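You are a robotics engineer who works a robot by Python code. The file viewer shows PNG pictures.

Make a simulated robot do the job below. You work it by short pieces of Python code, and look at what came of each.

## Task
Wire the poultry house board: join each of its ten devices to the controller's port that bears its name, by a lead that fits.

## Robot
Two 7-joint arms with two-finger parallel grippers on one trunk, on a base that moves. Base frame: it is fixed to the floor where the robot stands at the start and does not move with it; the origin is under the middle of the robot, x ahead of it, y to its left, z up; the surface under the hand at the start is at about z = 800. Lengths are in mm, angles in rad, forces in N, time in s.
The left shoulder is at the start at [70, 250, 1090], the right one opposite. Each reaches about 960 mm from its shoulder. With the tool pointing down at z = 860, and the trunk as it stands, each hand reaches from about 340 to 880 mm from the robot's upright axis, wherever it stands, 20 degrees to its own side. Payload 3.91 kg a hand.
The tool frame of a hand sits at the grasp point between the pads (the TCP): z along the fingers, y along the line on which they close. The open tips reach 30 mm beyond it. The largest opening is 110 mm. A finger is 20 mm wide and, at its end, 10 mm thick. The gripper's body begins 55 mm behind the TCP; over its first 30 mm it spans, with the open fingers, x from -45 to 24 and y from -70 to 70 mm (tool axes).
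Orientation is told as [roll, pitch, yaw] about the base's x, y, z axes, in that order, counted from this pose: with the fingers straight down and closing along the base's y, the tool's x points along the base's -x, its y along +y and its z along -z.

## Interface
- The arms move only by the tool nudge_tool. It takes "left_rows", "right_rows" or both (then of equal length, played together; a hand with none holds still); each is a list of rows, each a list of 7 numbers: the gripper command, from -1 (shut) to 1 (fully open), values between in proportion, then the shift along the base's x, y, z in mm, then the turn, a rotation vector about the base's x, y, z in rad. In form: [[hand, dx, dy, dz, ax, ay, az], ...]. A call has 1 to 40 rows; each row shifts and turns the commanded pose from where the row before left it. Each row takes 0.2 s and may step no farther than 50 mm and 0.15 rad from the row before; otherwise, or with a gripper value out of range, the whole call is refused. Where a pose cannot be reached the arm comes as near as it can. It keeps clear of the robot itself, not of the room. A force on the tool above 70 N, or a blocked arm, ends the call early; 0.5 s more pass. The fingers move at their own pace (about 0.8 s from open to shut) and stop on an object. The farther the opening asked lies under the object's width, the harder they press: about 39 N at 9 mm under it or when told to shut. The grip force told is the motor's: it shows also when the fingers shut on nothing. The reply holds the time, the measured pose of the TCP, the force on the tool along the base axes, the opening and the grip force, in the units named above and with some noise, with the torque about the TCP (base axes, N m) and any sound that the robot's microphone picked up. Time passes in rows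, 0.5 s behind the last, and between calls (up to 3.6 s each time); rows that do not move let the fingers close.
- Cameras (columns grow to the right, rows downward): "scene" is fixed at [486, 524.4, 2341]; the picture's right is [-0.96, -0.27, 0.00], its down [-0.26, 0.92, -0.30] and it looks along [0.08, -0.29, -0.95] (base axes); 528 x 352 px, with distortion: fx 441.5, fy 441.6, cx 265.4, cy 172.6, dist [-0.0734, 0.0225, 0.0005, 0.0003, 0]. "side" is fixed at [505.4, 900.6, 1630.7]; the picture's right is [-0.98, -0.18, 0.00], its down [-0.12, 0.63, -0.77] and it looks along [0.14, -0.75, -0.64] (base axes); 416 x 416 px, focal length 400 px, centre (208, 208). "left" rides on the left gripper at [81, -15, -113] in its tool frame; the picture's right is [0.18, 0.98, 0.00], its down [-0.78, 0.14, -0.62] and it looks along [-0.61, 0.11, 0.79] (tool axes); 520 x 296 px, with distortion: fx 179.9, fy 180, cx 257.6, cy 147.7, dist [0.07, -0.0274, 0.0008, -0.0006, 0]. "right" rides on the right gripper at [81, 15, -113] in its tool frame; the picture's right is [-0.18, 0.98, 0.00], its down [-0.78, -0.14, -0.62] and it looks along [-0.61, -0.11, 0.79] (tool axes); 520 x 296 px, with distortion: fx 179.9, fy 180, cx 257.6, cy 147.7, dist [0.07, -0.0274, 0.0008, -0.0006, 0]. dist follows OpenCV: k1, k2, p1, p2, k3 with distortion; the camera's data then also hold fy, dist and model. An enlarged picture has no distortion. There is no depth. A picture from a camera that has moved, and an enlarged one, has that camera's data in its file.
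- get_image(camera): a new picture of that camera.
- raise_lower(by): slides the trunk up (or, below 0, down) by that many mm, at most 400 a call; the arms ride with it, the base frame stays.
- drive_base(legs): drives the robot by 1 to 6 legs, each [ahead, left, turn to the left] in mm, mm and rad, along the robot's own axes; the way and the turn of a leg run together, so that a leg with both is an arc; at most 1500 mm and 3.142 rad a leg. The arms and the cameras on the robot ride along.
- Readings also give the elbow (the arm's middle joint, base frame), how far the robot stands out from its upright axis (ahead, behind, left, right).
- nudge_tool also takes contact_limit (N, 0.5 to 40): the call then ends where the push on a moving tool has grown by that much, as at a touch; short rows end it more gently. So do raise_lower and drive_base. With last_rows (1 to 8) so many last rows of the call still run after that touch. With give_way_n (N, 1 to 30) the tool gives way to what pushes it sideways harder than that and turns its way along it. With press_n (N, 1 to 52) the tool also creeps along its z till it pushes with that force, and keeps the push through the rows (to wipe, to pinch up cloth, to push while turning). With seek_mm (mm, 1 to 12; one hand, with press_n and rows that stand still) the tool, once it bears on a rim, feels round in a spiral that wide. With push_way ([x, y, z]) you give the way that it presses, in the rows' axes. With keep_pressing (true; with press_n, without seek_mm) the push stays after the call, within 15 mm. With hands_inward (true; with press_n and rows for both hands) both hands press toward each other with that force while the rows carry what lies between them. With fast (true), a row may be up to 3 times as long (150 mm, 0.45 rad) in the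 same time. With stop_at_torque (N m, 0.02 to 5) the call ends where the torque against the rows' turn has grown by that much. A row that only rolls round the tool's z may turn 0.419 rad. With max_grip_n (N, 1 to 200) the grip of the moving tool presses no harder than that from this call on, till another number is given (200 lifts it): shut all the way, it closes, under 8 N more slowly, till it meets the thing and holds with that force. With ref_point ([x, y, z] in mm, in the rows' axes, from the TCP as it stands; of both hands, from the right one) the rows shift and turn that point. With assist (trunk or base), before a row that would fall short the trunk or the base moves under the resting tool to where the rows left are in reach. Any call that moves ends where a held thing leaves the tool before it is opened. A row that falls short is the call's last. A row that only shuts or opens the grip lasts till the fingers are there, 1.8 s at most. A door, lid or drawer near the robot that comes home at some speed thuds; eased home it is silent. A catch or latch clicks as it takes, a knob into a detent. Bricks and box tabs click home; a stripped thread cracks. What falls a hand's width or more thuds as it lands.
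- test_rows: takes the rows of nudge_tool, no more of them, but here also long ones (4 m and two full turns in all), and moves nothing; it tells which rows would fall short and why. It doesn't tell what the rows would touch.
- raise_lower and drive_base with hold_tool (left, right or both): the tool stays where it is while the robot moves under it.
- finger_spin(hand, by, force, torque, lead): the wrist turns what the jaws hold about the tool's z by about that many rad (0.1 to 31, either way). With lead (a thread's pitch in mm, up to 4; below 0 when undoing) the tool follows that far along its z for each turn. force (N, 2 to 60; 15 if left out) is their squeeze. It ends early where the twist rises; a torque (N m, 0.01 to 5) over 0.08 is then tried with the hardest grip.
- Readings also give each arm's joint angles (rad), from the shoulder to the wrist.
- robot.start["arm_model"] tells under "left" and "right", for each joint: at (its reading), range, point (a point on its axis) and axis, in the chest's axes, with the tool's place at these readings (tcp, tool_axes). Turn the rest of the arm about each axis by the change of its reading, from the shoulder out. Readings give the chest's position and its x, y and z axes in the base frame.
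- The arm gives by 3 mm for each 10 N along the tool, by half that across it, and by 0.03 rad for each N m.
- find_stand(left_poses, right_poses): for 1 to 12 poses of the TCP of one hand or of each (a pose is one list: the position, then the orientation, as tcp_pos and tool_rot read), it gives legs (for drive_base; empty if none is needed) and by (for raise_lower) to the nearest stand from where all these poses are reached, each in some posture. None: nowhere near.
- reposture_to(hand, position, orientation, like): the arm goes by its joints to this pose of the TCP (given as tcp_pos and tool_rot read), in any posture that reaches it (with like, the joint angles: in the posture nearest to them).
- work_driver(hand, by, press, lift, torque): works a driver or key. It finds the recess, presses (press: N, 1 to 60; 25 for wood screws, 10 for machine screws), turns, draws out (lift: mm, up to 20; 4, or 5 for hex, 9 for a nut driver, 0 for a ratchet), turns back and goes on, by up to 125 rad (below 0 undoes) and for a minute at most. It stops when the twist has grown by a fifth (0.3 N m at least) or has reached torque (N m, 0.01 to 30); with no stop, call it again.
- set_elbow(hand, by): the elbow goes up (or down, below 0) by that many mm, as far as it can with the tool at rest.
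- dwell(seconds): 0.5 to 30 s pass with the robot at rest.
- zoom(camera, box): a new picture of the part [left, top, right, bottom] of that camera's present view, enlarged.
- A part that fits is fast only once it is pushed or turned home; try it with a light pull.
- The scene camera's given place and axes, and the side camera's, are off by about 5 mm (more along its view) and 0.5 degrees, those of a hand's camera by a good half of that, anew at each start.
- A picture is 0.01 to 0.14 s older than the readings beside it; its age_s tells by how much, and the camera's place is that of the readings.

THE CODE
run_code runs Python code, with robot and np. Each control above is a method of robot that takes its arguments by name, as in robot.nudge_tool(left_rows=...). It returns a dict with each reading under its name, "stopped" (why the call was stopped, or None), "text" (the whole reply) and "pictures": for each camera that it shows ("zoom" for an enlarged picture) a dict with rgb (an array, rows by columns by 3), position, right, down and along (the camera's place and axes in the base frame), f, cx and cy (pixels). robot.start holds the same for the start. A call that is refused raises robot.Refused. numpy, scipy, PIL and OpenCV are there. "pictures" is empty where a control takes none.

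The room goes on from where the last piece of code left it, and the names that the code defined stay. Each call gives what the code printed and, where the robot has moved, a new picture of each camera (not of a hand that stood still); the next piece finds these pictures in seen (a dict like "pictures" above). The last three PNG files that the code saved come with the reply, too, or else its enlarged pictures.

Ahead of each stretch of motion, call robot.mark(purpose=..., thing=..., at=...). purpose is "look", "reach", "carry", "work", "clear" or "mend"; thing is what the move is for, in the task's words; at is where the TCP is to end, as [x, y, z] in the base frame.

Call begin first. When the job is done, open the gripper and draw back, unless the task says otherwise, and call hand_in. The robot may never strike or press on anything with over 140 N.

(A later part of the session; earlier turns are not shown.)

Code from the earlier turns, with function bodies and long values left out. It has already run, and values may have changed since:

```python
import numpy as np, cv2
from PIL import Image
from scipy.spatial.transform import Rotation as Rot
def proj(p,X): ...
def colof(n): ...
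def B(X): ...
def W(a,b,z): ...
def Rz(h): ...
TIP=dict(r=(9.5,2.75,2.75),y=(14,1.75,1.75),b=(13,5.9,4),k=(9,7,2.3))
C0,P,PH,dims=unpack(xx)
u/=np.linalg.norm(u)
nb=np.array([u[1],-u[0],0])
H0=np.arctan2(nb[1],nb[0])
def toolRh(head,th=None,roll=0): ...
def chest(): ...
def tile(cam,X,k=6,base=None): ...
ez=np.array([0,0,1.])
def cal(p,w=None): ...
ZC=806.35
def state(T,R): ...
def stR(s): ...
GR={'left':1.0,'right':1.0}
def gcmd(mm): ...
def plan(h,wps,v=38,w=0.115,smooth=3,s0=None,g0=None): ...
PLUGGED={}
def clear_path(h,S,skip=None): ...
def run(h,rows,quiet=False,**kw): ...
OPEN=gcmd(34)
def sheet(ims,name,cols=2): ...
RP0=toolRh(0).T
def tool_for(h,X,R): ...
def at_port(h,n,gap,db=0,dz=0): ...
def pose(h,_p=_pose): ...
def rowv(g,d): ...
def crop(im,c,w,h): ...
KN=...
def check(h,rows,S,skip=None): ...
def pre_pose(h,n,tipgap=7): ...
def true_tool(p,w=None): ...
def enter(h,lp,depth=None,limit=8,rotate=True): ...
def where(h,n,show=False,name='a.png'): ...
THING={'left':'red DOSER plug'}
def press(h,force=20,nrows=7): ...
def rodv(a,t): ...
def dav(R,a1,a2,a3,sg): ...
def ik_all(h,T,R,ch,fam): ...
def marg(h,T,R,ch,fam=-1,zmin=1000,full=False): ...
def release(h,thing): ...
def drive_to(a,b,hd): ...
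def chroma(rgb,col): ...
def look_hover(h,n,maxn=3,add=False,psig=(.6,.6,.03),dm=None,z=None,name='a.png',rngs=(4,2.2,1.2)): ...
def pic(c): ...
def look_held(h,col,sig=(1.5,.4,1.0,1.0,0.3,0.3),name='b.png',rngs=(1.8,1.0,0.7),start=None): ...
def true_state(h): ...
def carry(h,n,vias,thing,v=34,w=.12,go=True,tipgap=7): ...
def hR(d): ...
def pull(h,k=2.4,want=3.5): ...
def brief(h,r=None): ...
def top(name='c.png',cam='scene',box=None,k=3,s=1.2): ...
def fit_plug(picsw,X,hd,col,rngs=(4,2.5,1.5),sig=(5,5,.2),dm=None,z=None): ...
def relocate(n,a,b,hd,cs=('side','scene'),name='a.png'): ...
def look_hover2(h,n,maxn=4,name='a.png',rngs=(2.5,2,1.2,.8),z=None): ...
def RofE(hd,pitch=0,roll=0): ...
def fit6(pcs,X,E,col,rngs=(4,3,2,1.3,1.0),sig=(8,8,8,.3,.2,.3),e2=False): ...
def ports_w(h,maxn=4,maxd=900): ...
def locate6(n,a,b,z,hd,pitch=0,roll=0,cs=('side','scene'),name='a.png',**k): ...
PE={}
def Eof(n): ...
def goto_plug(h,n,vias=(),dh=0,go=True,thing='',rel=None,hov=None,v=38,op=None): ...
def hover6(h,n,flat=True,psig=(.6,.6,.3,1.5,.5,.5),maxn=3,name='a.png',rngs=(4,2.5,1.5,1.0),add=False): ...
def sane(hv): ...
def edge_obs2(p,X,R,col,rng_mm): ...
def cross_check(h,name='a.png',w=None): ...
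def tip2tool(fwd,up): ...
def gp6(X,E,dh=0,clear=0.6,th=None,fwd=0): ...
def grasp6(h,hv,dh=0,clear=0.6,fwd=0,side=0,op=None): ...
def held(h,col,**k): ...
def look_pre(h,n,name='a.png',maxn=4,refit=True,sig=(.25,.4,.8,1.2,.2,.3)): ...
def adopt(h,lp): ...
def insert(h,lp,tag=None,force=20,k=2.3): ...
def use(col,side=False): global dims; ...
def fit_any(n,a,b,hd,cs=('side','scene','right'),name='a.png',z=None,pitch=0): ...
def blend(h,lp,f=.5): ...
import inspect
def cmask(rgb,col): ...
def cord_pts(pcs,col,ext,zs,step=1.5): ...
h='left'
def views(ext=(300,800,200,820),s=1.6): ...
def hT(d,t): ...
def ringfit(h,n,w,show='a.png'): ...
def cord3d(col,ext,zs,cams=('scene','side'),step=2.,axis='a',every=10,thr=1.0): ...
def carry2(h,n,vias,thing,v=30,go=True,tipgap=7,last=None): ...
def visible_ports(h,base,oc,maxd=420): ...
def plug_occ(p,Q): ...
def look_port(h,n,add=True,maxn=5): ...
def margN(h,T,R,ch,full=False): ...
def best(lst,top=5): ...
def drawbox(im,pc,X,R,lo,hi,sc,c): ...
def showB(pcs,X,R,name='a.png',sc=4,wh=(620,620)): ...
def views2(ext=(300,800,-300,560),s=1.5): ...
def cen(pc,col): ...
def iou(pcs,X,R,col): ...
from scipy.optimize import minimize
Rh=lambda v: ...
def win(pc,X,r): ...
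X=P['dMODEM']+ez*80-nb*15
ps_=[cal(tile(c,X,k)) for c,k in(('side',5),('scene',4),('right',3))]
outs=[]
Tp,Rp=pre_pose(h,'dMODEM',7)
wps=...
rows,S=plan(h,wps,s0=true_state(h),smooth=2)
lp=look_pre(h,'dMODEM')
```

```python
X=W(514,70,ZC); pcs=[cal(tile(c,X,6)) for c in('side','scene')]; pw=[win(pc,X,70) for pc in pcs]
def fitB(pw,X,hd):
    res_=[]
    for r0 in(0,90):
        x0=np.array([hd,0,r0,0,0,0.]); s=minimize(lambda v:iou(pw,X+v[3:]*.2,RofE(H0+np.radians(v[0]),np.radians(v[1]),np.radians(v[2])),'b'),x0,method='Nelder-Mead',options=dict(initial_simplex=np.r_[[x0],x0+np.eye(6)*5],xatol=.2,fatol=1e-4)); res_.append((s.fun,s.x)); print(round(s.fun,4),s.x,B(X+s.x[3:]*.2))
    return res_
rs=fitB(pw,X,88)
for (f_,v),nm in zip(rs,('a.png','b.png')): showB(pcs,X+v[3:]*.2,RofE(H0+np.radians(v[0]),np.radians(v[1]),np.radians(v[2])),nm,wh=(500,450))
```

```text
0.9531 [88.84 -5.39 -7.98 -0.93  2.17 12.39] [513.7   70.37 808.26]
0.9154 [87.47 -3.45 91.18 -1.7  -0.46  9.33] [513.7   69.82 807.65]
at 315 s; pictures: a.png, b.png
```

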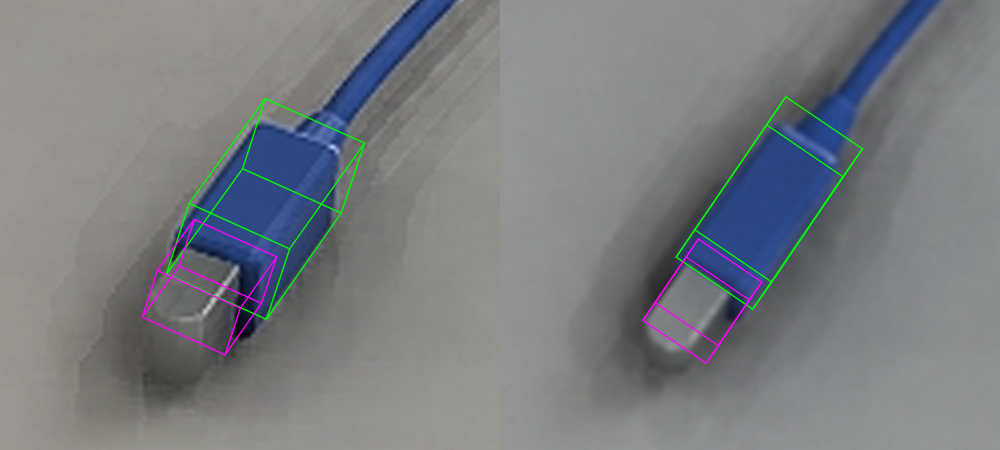

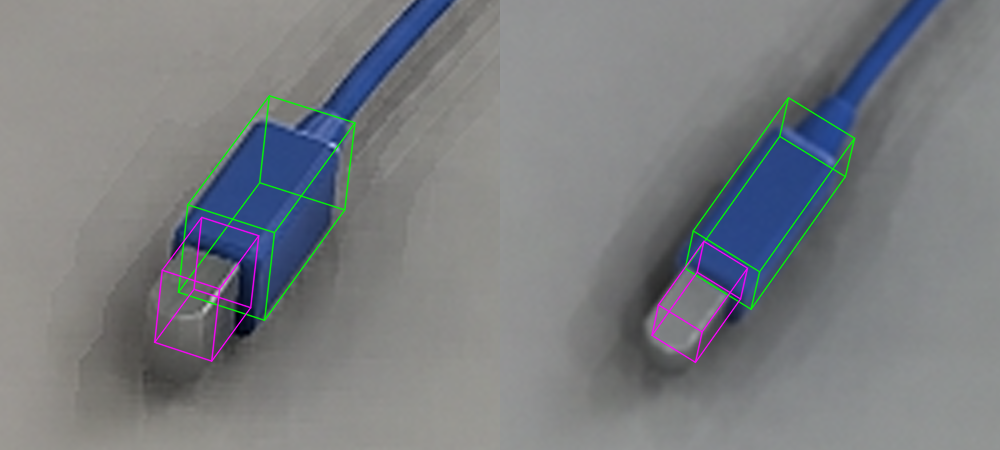

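```python
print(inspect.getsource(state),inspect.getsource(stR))
Rx=lambda d:Rot.from_rotvec([np.radians(d),0,0]).as_matrix()
for rl in(90,-90):
    Rp_=Rz(H0)@Rx(rl); Rt=Rp_@RP0.T; X=P['cMODEM']-nb*13.7; T=X-Rt@tip2tool(-2,0)
    s=np.r_[state(T,Rt),gcmd(12)]
    print(rl,B(T),B(Rt[:,2]),np.degrees(s[3:6]-[H0,0,0]),margN('left',T,Rt,chest(),True),marg('left',T,Rt,chest()),{k:v[0] for k,v in clear_path(h,[s,np.r_[s[:6],OPEN]]).items() if v[0]<60})
```

```text
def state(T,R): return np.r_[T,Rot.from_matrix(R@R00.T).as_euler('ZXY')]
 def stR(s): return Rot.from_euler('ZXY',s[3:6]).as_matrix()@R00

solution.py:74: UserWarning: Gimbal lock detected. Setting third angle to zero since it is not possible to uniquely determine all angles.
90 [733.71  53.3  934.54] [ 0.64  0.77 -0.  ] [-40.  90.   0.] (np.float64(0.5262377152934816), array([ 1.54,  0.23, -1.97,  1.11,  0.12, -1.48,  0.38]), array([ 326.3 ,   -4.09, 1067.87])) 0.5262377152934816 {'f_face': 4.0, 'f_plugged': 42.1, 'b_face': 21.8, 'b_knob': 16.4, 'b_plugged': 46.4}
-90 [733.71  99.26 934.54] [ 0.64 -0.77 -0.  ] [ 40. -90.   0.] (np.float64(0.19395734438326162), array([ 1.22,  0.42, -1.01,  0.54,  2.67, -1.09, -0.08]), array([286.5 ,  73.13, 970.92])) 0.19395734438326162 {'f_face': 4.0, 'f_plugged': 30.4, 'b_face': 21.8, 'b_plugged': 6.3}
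at 315 s; pictures: none, as the robot has not moved
```

```python
def rect(h,n,w,e=14,s=20):
    p=tile(h,P[n],6); pc=cal(p,w); bb,zz=np.meshgrid(np.arange(e,-e,-1/s),np.arange(e,-e,-1/s))
    uv=proj(pc,(P[n]+bb[...,None]*u+zz[...,None]*ez).reshape(-1,3)).reshape(bb.shape+(2,)).astype(np.float32)
    im=cv2.remap(p['rgb'],uv[...,0],uv[...,1],cv2.INTER_CUBIC); c=e*s
    cv2.drawMarker(im,(c,c),(255,0,255)); cv2.rectangle(im,(c-7*s,c-5*s),(c+7*s,c+5*s),(0,255,0),1); return im
sheet([rect(h,'dMODEM',lp['w']),rect(h,'cMODEM',lp['w'])],'a.png',2)
```

```text
at 315 s; pictures: a.png
```

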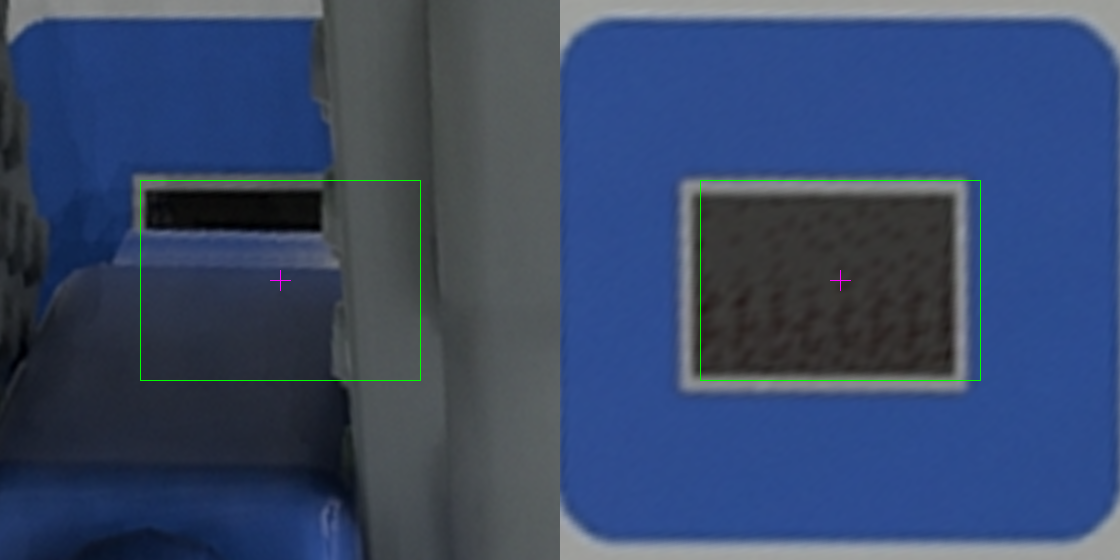

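```python
ok,wh=insert(h,lp,'B',k=2.45)
```

```text
t=316.9 tcp=[ 722.44 -246.5  1034.  ] hd=0.2 roll=0.2 tilt=40.0 F=[-3.63  0.32  0.  ] w=13.4 gf=39.1 q=[ 1.78  0.04 -1.66  1.15  1.24 -1.14  0.95] el=[ 332.   13. 1171.]
   !! ['stopped in row 8 (left hand): the force on the tool changed by as much as was asked; the commanded pose now li']
view [-0.43 -1.5  -1.05] [-0.09 -0.43  0.28] [('dSIREN', 28), ('cSIREN', 28), ('dAMM', 14)] 0.23
front-port [-11.97  -1.86  -0.84] tip-port [ 1.03 -1.81 -0.97] rot [0.06 0.58 0.19]
NOT IN
at 317 s; pictures: scene, left, side, a.png
```

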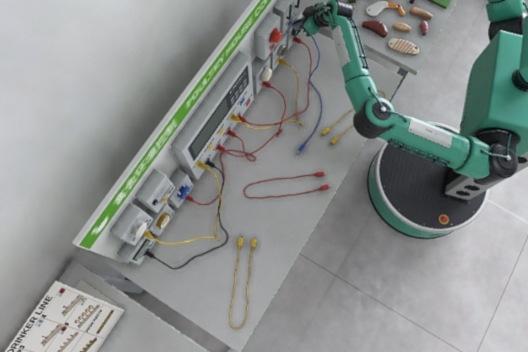

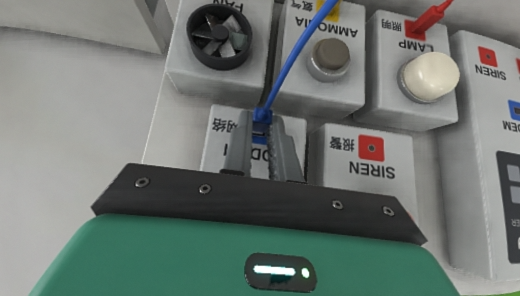

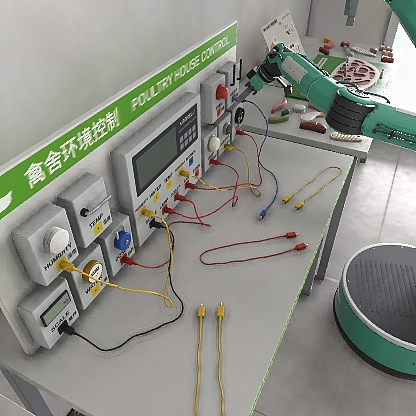

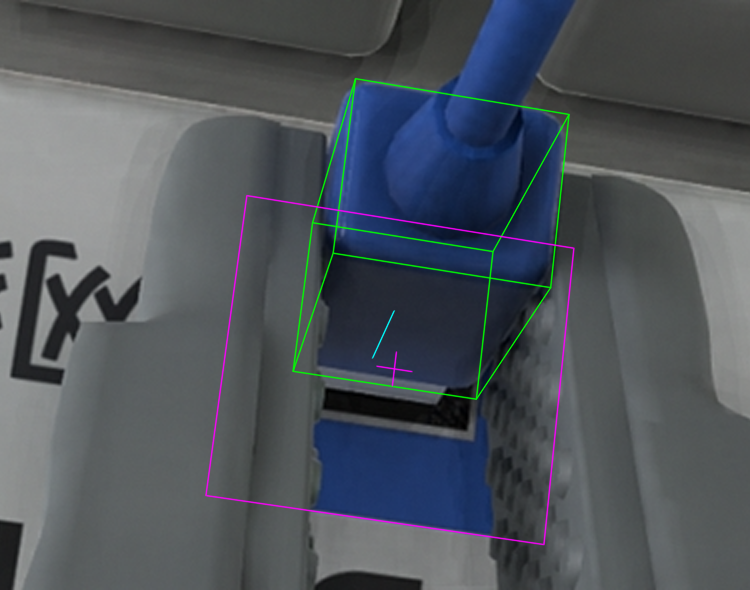

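```python
robot.mark(purpose='mend',thing=THING[h]+' into its port',at=at_port(h,'dMODEM',0)[0].tolist())
run(h,[rowv(-1,-nb*3.8),rowv(-1,u*1.9+ez*0.9)])
wh=where(h,'dMODEM',show=True); Image.fromarray(rect(h,'dMODEM',wh['w'])).save('b.png')
```

```text
t=317.6 tcp=[ 718.48 -245.03 1035.6 ] hd=0.2 roll=0.2 tilt=40.1 F=[0.04 0.22 0.1 ] w=13.4 gf=38.7 q=[ 1.78  0.06 -1.66  1.17  1.23 -1.14  0.96] el=[ 330.   17. 1173.]
view [ 0.29 -1.32  0.52] [1.05 1.12 0.  ] [('dSIREN', 28), ('cMODEM', 20), ('cSIREN', 28)] 0.17
front-port [-14.44  -0.29   0.41] tip-port [-1.44 -0.25  0.31] rot [0.06 0.45 0.2 ]
at 318 s; pictures: scene, side, a.png, b.png
```

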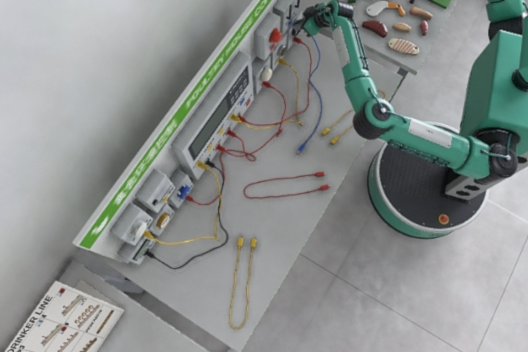

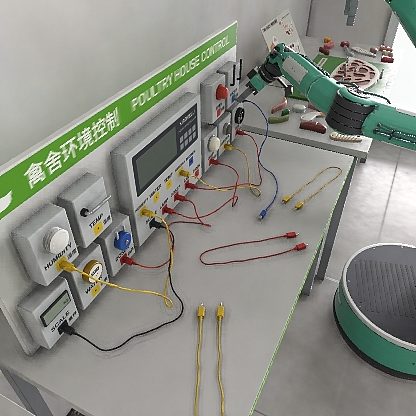

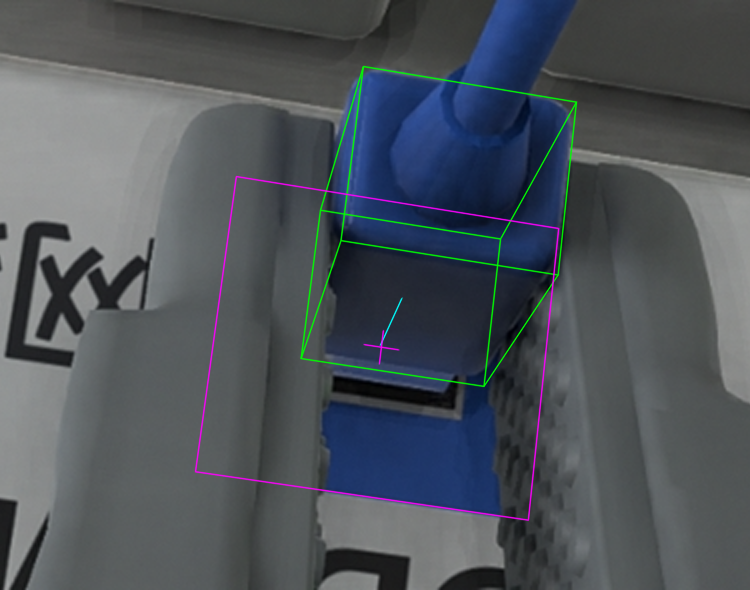

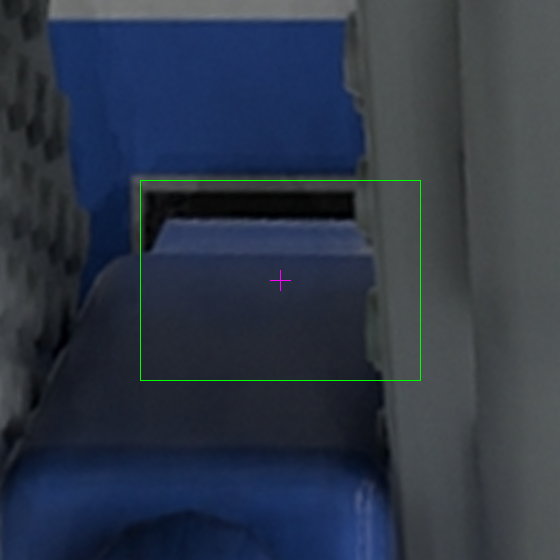

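```python
def insert2(h,lp,tag,k=2.45,off=(0,0),rotate=False,force=20):
    n=lp['n']; l2=dict(lp); l2['tip']=lp['tip']-u*off[0]-ez*off[1]
    r=enter(h,l2,rotate=rotate); wh=where(h,n,show=True)
    if wh['dtip'][0]<2.5 or np.hypot(*wh['dtip'][1:])>1.5: print('NOT IN'); return False,wh
    return home(h,n,tag,k,force)
def home(h,n,tag,k=2.45,force=20):
    ok=press(h,force); print('snap',ok)
    if not ok: return False,where(h,n,show=True)
    f=pull(h,k)
    if f<1.5: f=pull(h,3.0)
    wh=where(h,n,show=True); good=f>1.2 and wh['front'][0]>-2
    if good: PLUGGED[n]=tag
    print('HOME' if good else 'CHECK'); return good,wh
ok,wh=insert2(h,wh,'B',off=(.25,0))
```

```text
t=320.5 tcp=[ 730.55 -244.3  1034.5 ] hd=0.2 roll=0.1 tilt=40.1 F=[-1.41  0.95  1.4 ] w=13.4 gf=39.0 q=[ 1.77  0.04 -1.65  1.11  1.24 -1.13  0.93] el=[ 334.   11. 1168.]
   !! ['stopped in row 12 (left hand): the force on the tool changed by as much as was asked; the commanded pose now l']
view [ 0.15 -1.35 -0.87] [ 0.09  0.78 -0.82] [('dSIREN', 28), ('cSIREN', 28), ('dLAMP', 19)] 0.21
front-port [-3.73  0.74  0.05] tip-port [ 9.27  0.78 -0.04] rot [-0.04  0.39  0.2 ]
t=322.3 tcp=[ 734.95 -244.81 1036.5 ] hd=0.2 roll=0.1 tilt=39.2 F=[-18.32   1.54  -2.1 ] w=13.4 gf=39.4 q=[ 1.77  0.01 -1.64  1.06  1.26 -1.14  0.89] el=[ 338.    1. 1164.]
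   !! ['heard: snap']
snap True
pulled 8.9 F [4.97 0.79 0.7 ] None []
view [ 0.36 -1.62 -1.58] [-0.7   0.45 -0.22] [('dSIREN', 28), ('cSIREN', 28), ('dLAMP', 19)] 0.23
front-port [0.92 0.32 0.1 ] tip-port [13.92  0.39  0.09] rot [0.18 0.05 0.3 ]
HOME
at 324 s; pictures: scene, left, side, a.png
```

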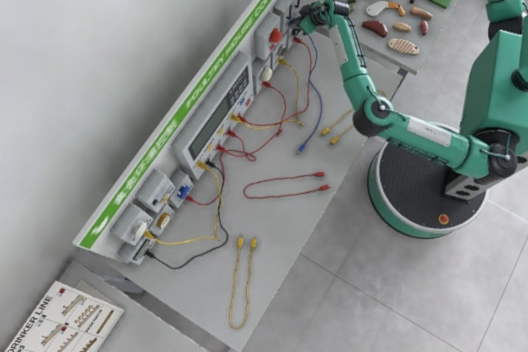

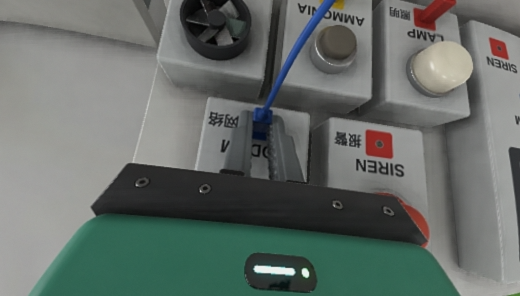

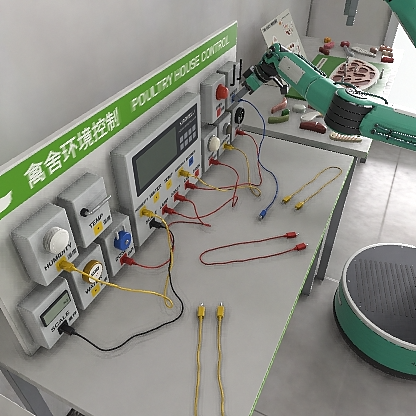

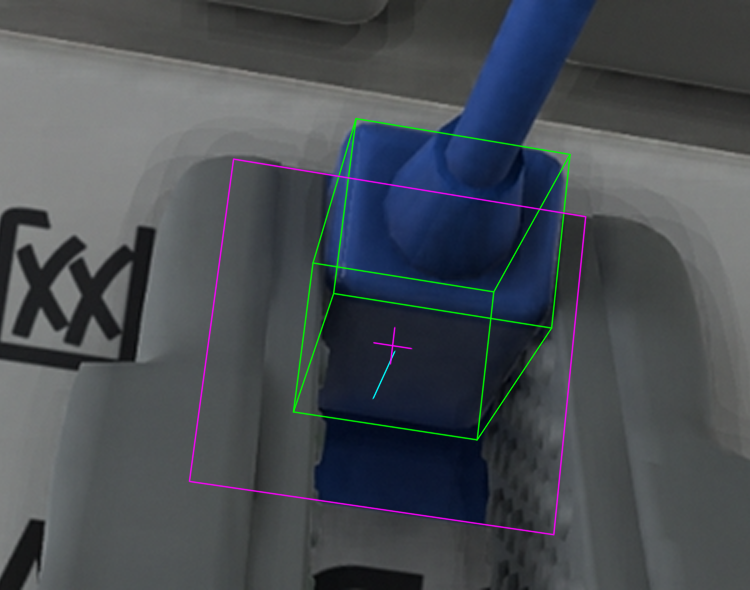

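```python
use('b',True); TIP['b']=(13,4,5.9)
X=W(513.7,72,ZC+1.1); pcs=[cal(tile(c,X,6)) for c in('side','scene')]
Xf,E=fit6(pcs,X,np.array([H0+np.radians(87.5),0,0]),'b',sig=(4,4,.1,.1,.002,.002),rngs=(3.5,2.5,1.5,1,.8))
print(B(Xf),np.degrees(E-[H0,0,0])); showB(pcs,Xf,RofE(*E),wh=(500,450))
P['Be']=Xf; PE['Be']=np.array([E[0],0,0]); PH['Be']=E[0]
goto_plug('left','Be',vias=[(W(590,-170,1060),hR(25)),(W(510,10,960),hR(80))],rel='dMODEM',thing='blue lead for the modem',go=False,v=38,hov=ez*40)
```

```text
fit6 [514.03  73.76 806.88] hd,pitch,roll [86.33 -0.    0.  ] [28, 34] 0.09
[514.03  73.76 806.88] [86.33 -0.    0.  ]
21 rows; every row is in reach | f_table=42.5@21 f_face=3.9@0 f_knob=13.3@1 b_face=21.9@0 b_knob=11.4@1 | {'q': array([ 1.67,  0.52, -1.9 ,  1.64,  1.14, -1.79,  2.35]), 'margin': np.float64(0.14), 'elbow_min': 1118, 'err': np.float64(0.0), 'elbow': array([ 249.,  183., 1118.])}
at grasp {'f_table': 2.5, 'b_table': 24.2} margin 0.4
at 324 s; pictures: scene, side, a.png
```

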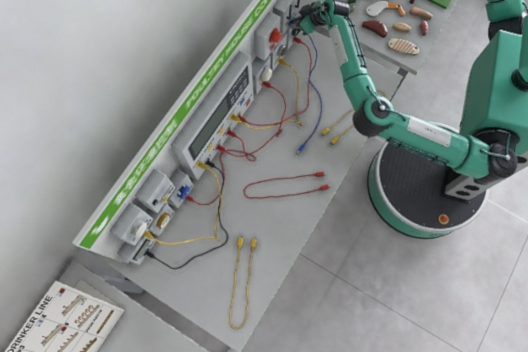

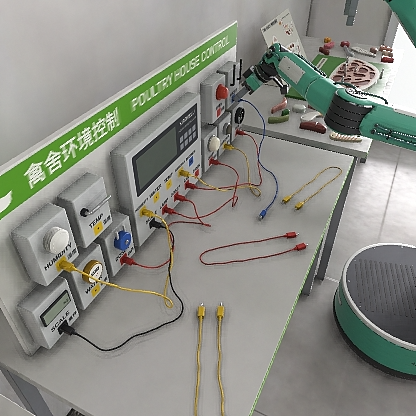

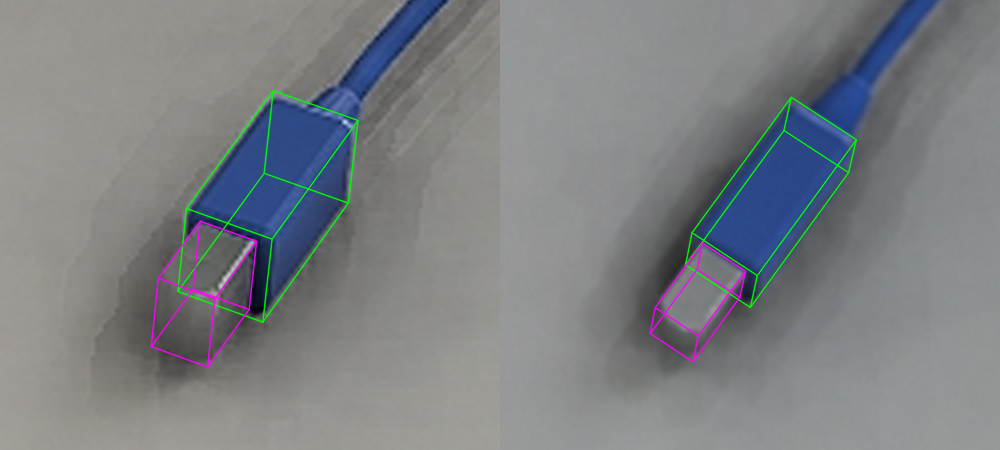

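```python
goto_plug('left','Be',vias=[(W(590,-170,1060),hR(25)),(W(510,10,960),hR(80))],rel='dMODEM',thing='blue lead for the modem',go=True,v=38,hov=ez*40)
USEPL=False; hv=hover6(h,'Be',flat=False,psig=(.6,.6,.2,1.0,.3,.5)); print(sane(hv))
if sane(hv):
    grasp6(h,hv,clear=1.5); p=held(h,'b',start=tip2tool(-2,0))
```

```text
21 rows; every row is in reach | f_table=42.5@21 f_face=3.9@0 f_knob=13.3@1 b_face=21.9@0 b_knob=11.4@1 | {'q': array([ 1.67,  0.52, -1.9 ,  1.64,  1.14, -1.79,  2.35]), 'margin': np.float64(0.14), 'elbow_min': 1118, 'err': np.float64(0.0), 'elbow': array([ 249.,  183., 1118.])}
at grasp {'f_table': 2.5, 'b_table': 24.2} margin 0.4
t=330.3 tcp=[511.4   57.45 872.4 ] hd=86.3 roll=-0.2 tilt=39.9 F=[-1.    0.23 -0.3 ] w=34.0 gf=0.0 q=[ 1.76  0.5  -2.02  1.65  1.23 -1.71  2.39] el=[ 247.  175. 1150.]
hover Be w [ 0.98 -1.2  -0.23] [-0.46  0.61 -0.97] ['cTEMP'] 32 edge px 1.03 plug moved [-0.18  0.14 -0.05] [1.04 0.   0.51] true-read [ 0.82 -0.38  0.11]
True
{'f_table': (2.6, 6)}
t=332.3 tcp=[512.36  57.72 829.6 ] hd=87.4 roll=0.1 tilt=39.9 F=[-0.05  0.19  0.1 ] w=11.1 gf=38.6 q=[ 1.7   0.48 -2.04  1.61  1.19 -1.67  2.43] el=[ 258.  170. 1125.]
inhand n 45 rms 0.88 v [ 0.17 -0.06  1.34 -0.45  0.03  0.08] tool [ 1.31 -0.17 26.68] rot vs nominal [-0.03 -0.38  0.07]
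held: rel [  2.08 -20.68 154.6 ] plug centre from fingertip centre (fwd,side,up) [-1.83 -0.06  1.34] rot [ 0.08 -0.45  0.03] tilt 39.86 z-ZC 2.52
at 332 s; pictures: scene, left, side, a.png, b.png
```

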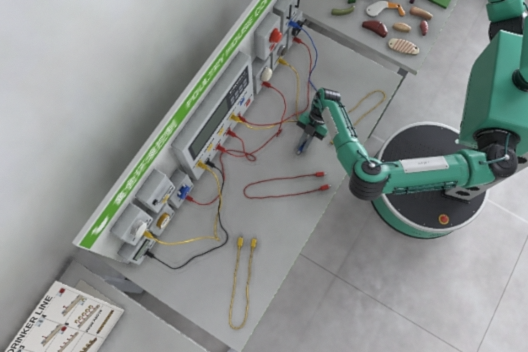

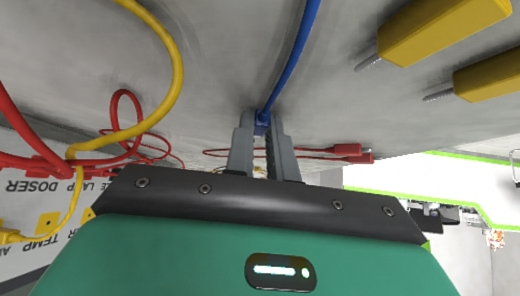

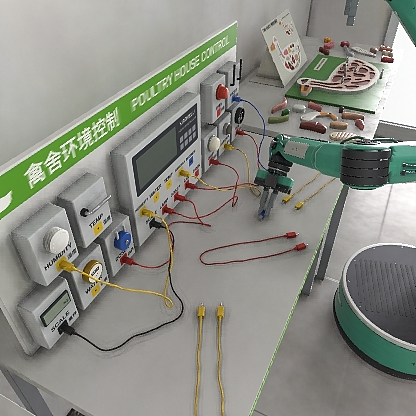

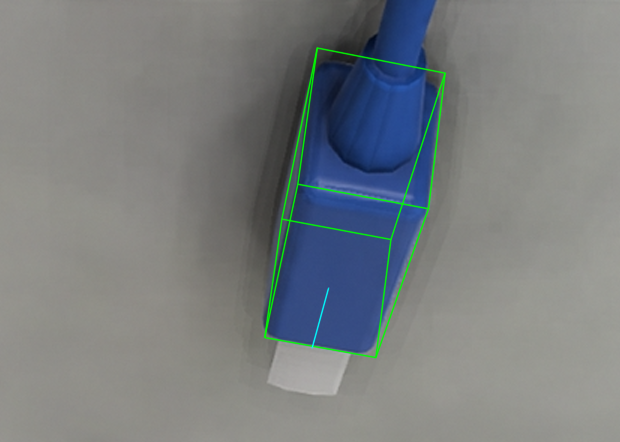

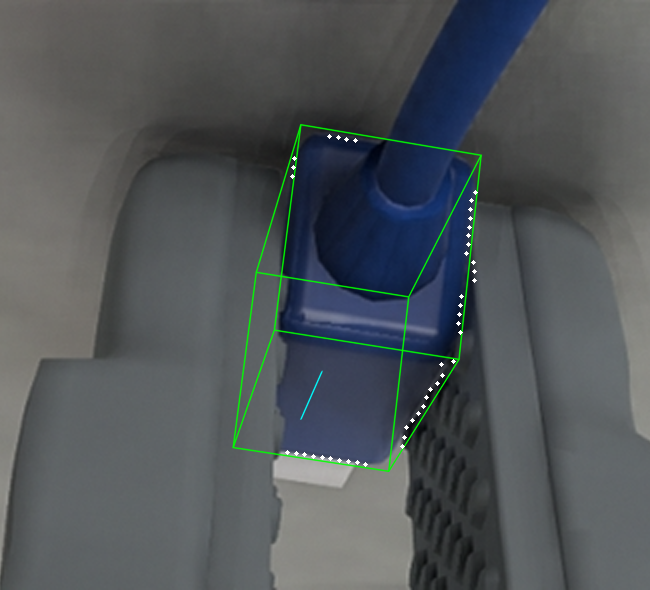

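```python
from scipy.spatial.transform import Slerp
import warnings; warnings.filterwarnings('ignore')
PROLL=0
def RT(): return Rz(H0)@Rx(PROLL)
def at_port(h,n,gap,db=0,dz=0): return tool_for(h,P[n]-nb*(dims[0]/2+gap)+u*db+ez*dz,RT())
def planq(h,wps,v=34,w=.12,smooth=3,p0=None,g0=None):
    T,R=pose(h) if p0 is None else p0; Ts=[np.r_[T,GR[h] if g0 is None else g0]]; Rs=[R]; tt=[0.]
    for wp in wps:
        vv=wp[3] if len(wp)>3 else v; ang=np.linalg.norm(Rot.from_matrix(wp[1]@Rs[-1].T).as_rotvec())
        tt.append(tt[-1]+max(np.linalg.norm(wp[0]-Ts[-1][:3])/vv,ang/w,.3)); Ts.append(np.r_[wp[0],wp[2]]); Rs.append(wp[1])
    Ts=np.array(Ts); tt=np.array(tt); N=max(int(np.ceil(tt[-1]+smooth-1)),1); tt*=(N-(smooth-1))/tt[-1]; sl=Slerp(tt,Rot.from_matrix(Rs))
    off=np.linspace(-(smooth-1),0,21) if smooth>1 else np.zeros(1)
    PP=[np.array([np.interp(i+off,tt,Ts[:,k]).mean() for k in range(4)]) for i in range(N+1)]; RR=[sl(np.clip(i+off,0,tt[-1])).mean() for i in range(N+1)]
    rows=[[float(np.clip(PP[i+1][3],-1,1)),*map(float,PP[i+1][:3]-PP[i][:3]),*map(float,(RR[i+1]*RR[i].inv()).as_rotvec())] for i in range(N)]
    return rows,np.array([np.r_[state(p[:3],r.as_matrix()),p[3]] for p,r in zip(PP,RR)])
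def enter(h,lp,depth=None,limit=8,rotate=True):
    n=lp['n']; col=colof(n); d=B(P[n]-lp['tip']); depth=TIP[col][0] if depth is None else depth
    rv=Rot.from_matrix(RT()@lp['R'].T).as_rotvec() if rotate else np.zeros(3)
    if np.linalg.norm(rv)<0.004: rv=np.zeros(3)
    lat=u*d[1]+ez*d[2]-np.cross(rv,lp['tip']-lp['T']); a1=max(d[0]-3.0,0)
    rows=[[-1,*(lat*.6+nb*a1*.5),*(rv*.6)],[-1,*(lat*.4+nb*a1*.5),*(rv*.4)]]
    rem=d[0]-a1+depth+2; k=int(np.ceil(rem/1.8)); rows+=[[-1,*(nb*rem/k),0,0,0]]*k
    robot.mark(purpose='work',thing=THING[h]+' into its port',at=(lp['T']+lat+nb*(d[0]+TIP[col][0])).tolist())
    return run(h,[[float(a) for a in q] for q in rows],contact_limit=limit)
PROLL=90
hQ=lambda d,r,t=40:toolRh(H0+np.radians(d),np.radians(t),np.radians(r))
Tp,Rp=pre_pose(h,'cMODEM',5); T,R=pose(h)
wps=[(T+ez*55,R,-1,20),(W(545,75,985),hQ(50,35),-1),(W(630,65,985),hQ(10,80),-1),(Tp-nb*28+ez*8,Rp,-1,24),(Tp,Rp,-1,14)]
rows,S=planq(h,wps,v=30,p0=true_tool(pic(h))); c=check(h,rows,S); print(B(Tp))
```

```text
26 rows; every row is in reach | f_table=2.0@0 f_face=22.2@26 f_plugged=50.7@26 b_table=23.7@0 b_face=39.7@26 b_knob=31.8@26 b_plugged=59.1@26 | {'q': array([ 1.81,  0.04, -2.56,  1.19,  0.61, -1.39,  0.74]), 'margin': np.float64(0.0), 'elbow_min': 1125, 'err': np.float64(0.0), 'elbow': array([ 330.,   20., 1169.])}
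[715.7   54.5  934.63]
at 332 s; pictures: scene, side
```

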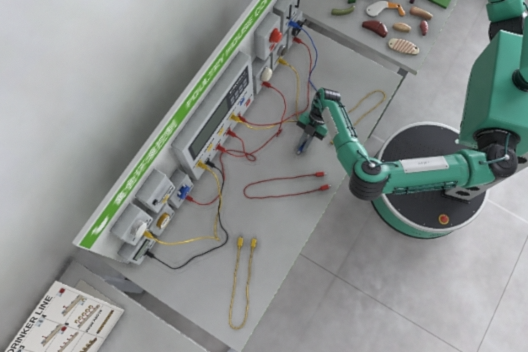

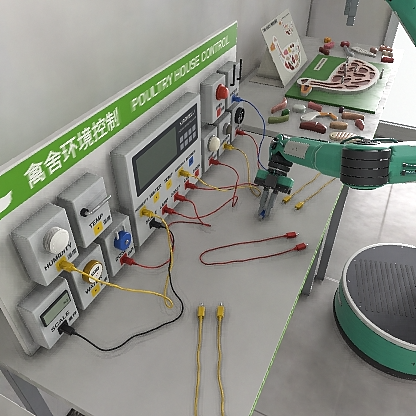

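```python
USEPL=True
robot.mark(purpose='carry',thing=THING[h],at=at_port(h,'cMODEM',0)[0].tolist()); run(h,rows)
wh=where(h,'cMODEM',show=True); print('rot vs target',np.degrees(Rot.from_matrix(RT().T@wh['R']).as_rotvec()))
Image.fromarray(rect(h,'cMODEM',wh['w'])).save('b.png'); top('c.png')
```

```text
t=338.0 tcp=[716.13  51.55 933.6 ] hd=54.2 roll=89.8 tilt=93.9 F=[ 0.43 -0.4  -0.8 ] w=11.1 gf=38.4 q=[ 1.65  0.21 -2.17  1.21  0.27 -1.51  0.51] el=[ 314.   82. 1112.]
view [ 0.5  -0.46 -0.6 ] [-0.74 -0.43  0.22] [('cSIREN', 17), ('cTEMP', 25), ('cFAN', 19)] 0.88
front-port [-17.35  -2.36  -0.56] tip-port [-4.35 -2.38 -0.53] rot [89.89 -0.17  0.05]
rot vs target [-0.11 -0.08  0.14]
at 338 s; pictures: scene, left, side, a.png, b.png, c.png
```

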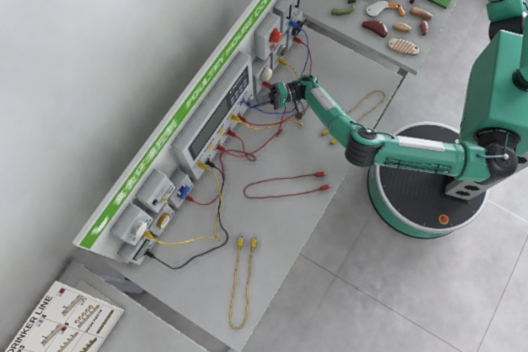

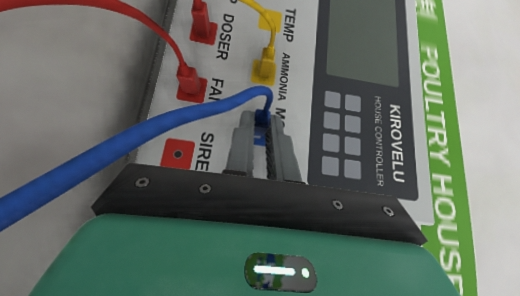

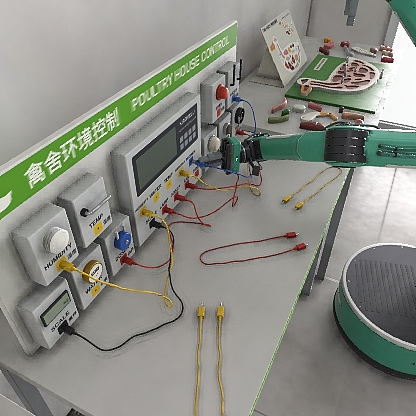

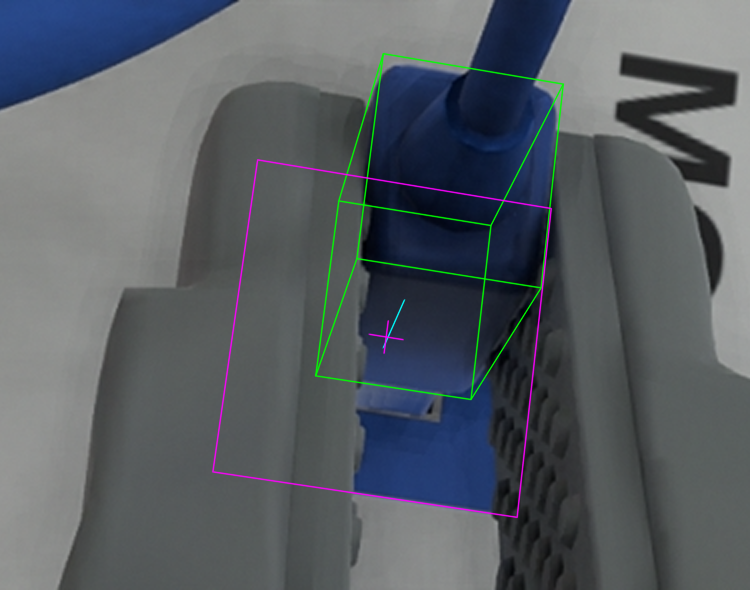

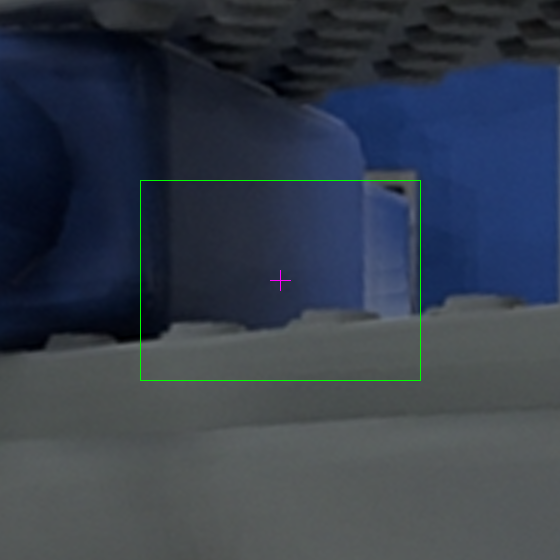

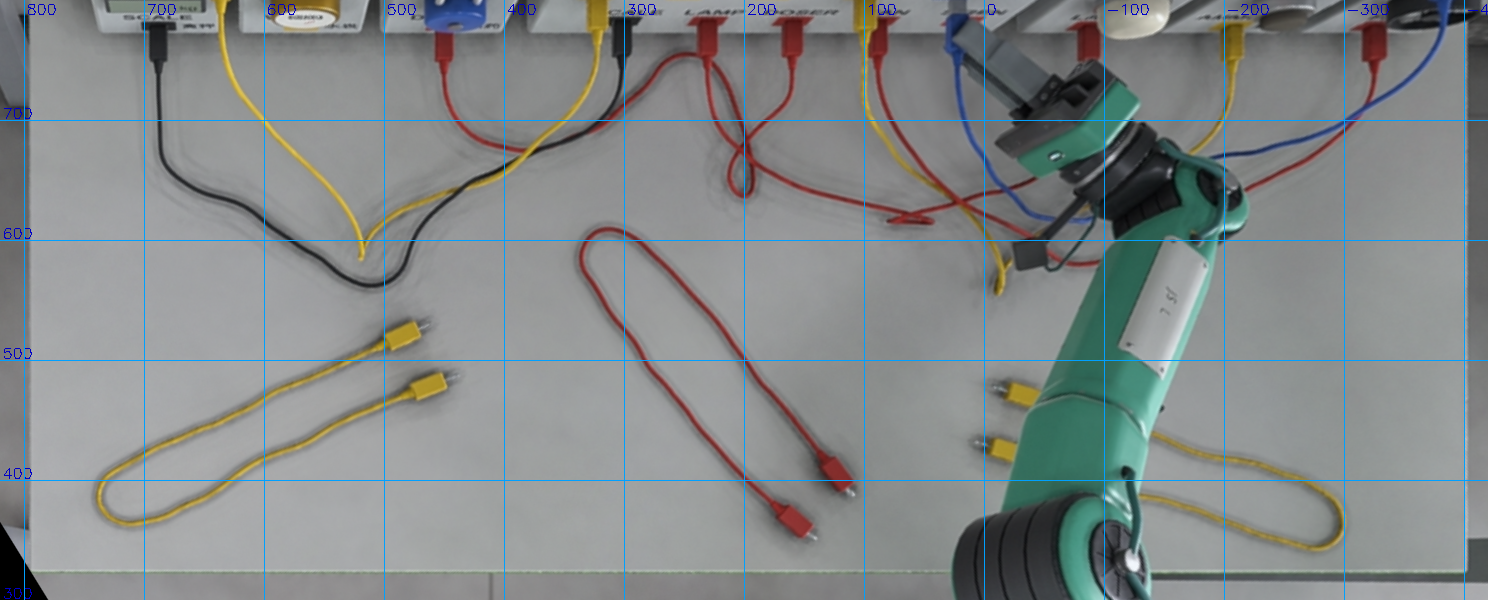

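```python
def lineup(h,lp,off=(0,0),gap=2.0,rotate=True):
    n=lp['n']; d=B(P[n]-lp['tip']); rv=Rot.from_matrix(RT()@lp['R'].T).as_rotvec() if rotate else np.zeros(3)
    if np.linalg.norm(rv)<0.006: rv=np.zeros(3)
    lat=u*(d[1]+off[0])+ez*(d[2]+off[1])-np.cross(rv,lp['tip']-lp['T']); a1=max(d[0]-gap,0)
    robot.mark(purpose='work',thing=THING[h]+' into its port',at=(lp['T']+lat+nb*(d[0]+TIP[colof(n)][0])).tolist())
    run(h,[[-1,*map(float,lat*.7+nb*a1*.4),*map(float,rv*.7)],[-1,*map(float,lat*.3+nb*a1*.6),*map(float,rv*.3)]],quiet=True)
    return where(h,n,show=True)
wh=lineup(h,wh,off=(.25,.1))
if np.hypot(wh['dtip'][1]-.25,wh['dtip'][2]-.1)<1.5: ok,wh=insert2(h,wh,'B',off=(.25,.1),k=2.6)
```

```text
view [ 0.42 -0.63 -0.38] [-1.32  0.05  1.32] [('cTEMP', 24), ('cFAN', 19), ('cAMM', 22)] 0.24
front-port [-14.71   1.55  -0.79] tip-port [-1.71  1.55 -0.76] rot [89.9  -0.07  0.11]
at 339 s; pictures: scene, left, side, a.png
```

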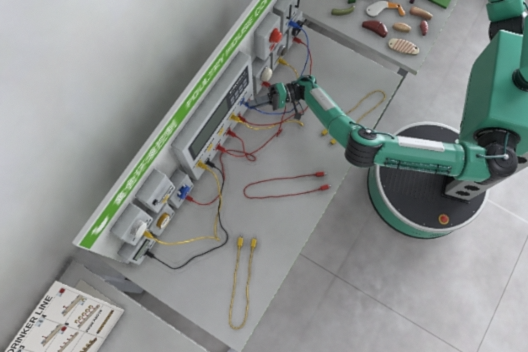

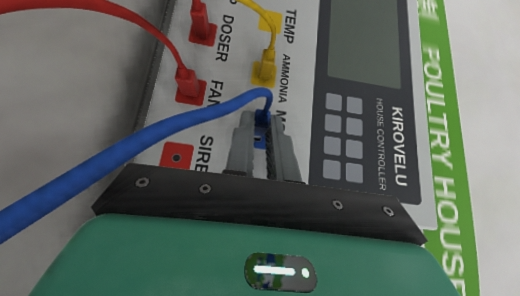

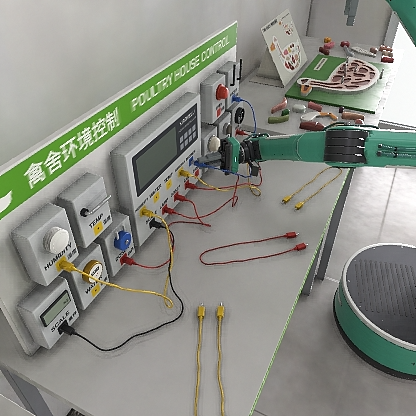

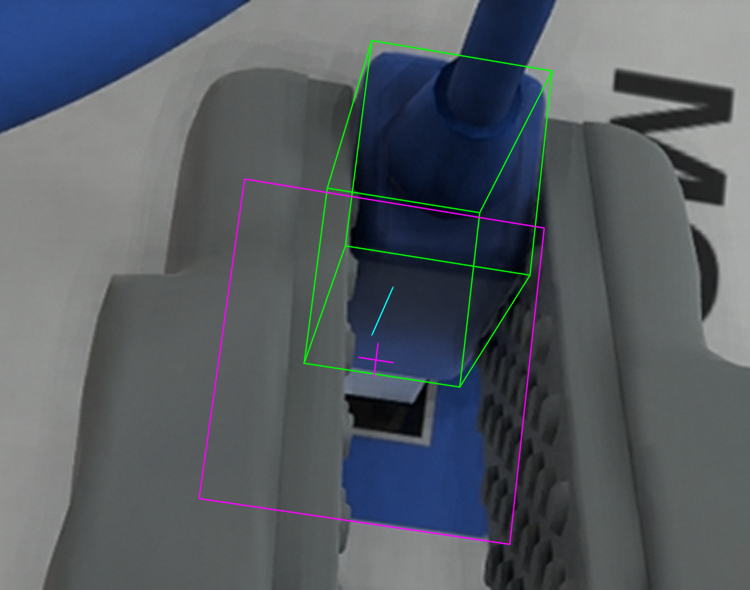

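```python
ok,wh=insert2(h,wh,'B',off=(.25,.05),k=2.6)
```

```text
t=341.2 tcp=[726.67  55.8  935.8 ] hd=-10.2 roll=89.9 tilt=29.1 F=[-1.55 -0.03  0.4 ] w=11.1 gf=39.4 q=[ 1.64  0.2  -2.16  1.15  0.28 -1.49  0.49] el=[ 318.   76. 1105.]
   !! ['stopped in row 10 (left hand): the force on the tool changed by as much as was asked; the commanded pose now l']
view [0.51 0.05 0.1 ] [-0.68  0.24  1.87] [('cTEMP', 19), ('cFAN', 19), ('cAMM', 22)] 0.25
front-port [-5.55  0.18  0.11] tip-port [7.45 0.27 0.14] rot [90.    0.21  0.36]
t=342.9 tcp=[731.99  55.02 935.9 ] hd=141.2 roll=89.9 tilt=180.0 F=[-19.05   1.55   0.4 ] w=11.1 gf=38.6 q=[ 1.62  0.18 -2.15  1.1   0.28 -1.47  0.48] el=[ 322.   69. 1098.]
   !! ['heard: snap']
snap True
pulled 8.7 F [5.81 1.13 0.6 ] None []
view [ 0.47 -0.15  0.91] [-0.79  0.2   1.34] [('cFAN', 19), ('cAMM', 22), ('cDOSER', 19)] 0.22
front-port [-1.01  0.1   0.07] tip-port [11.99  0.05  0.1 ] rot [90.06 -0.25 -0.06]
HOME
at 344 s; pictures: scene, left, side, a.png
```

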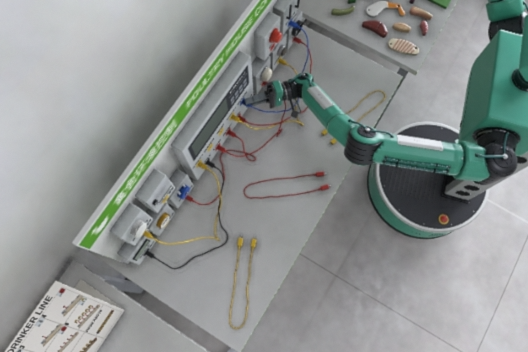

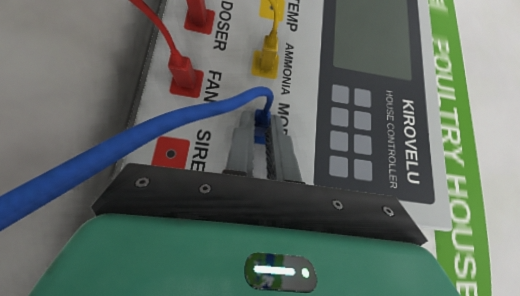

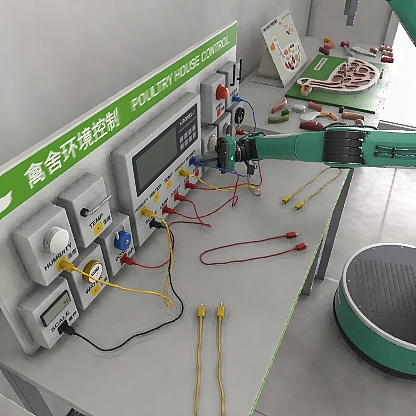

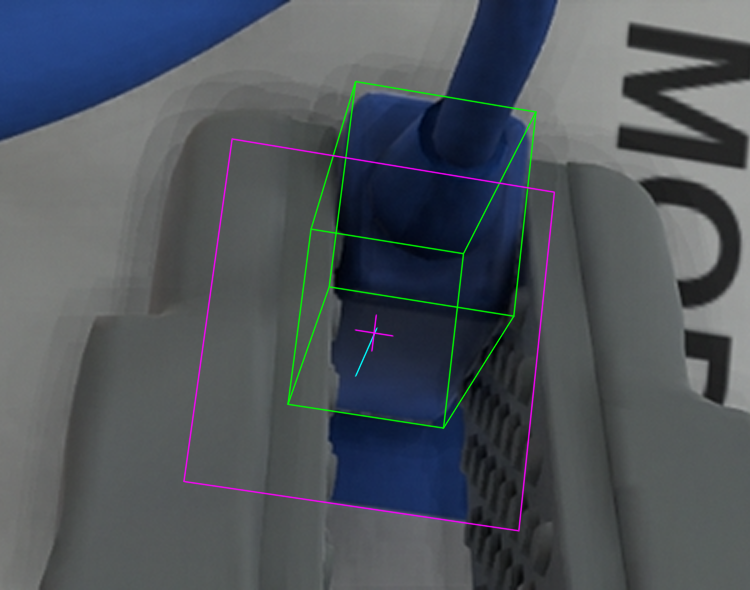

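```python
PROLL=0; TIP['b']=(13,5.9,4)
fit_any('R4c',405,123,-143,cs=('side','scene'),name='a.png')
fit_any('R4d',366,158,-125,cs=('side','scene'),name='b.png')
for n in('R4c','R4d'): print(n,margN(h,*gp6(P[n],Eof(n)),chest(),True))
```

```text
0 [405.35 124.38 805.64] [-141.37    1.92    0.15] [40, 37] 72.7
45 [405.24 124.36 805.69] [-142.02    1.12   75.08] [40, 36] 68.7
90 [405.23 124.32 805.66] [-142.06    1.08   76.02] [40, 36] 68.8
-45 [405.35 124.39 805.65] [-141.36    1.93   -0.04] [40, 37] 72.6
=> [405.35 124.38 805.64] [-141.37    1.92    0.15] flat
0 [366.12 159.17 805.57] [-130.18    0.87    1.34] [38, 38] 70.2
45 [365.98 159.07 805.63] [-131.43   -1.13   77.71] [38, 36] 66.5
90 [365.98 159.05 805.62] [-131.44   -1.15   77.99] [37, 36] 66.5
-45 [366.12 159.21 805.6 ] [-130.23    0.83    0.86] [38, 38] 70.2
=> [366.12 159.21 805.6 ] [-130.23    0.83    0.86] flat
R4c (np.float64(0.36474313743701736), array([ 1.72,  0.76, -2.17,  1.27,  2.34, -1.64, -2.4 ]), array([ 237.7 ,  187.95, 1125.36]))
R4d (np.float64(0.3852617649946033), array([ 1.69,  0.95, -2.07,  1.37,  2.29, -1.62, -2.26]), array([ 184.21,  241.35, 1109.42]))
at 344 s; pictures: a.png, b.png
```

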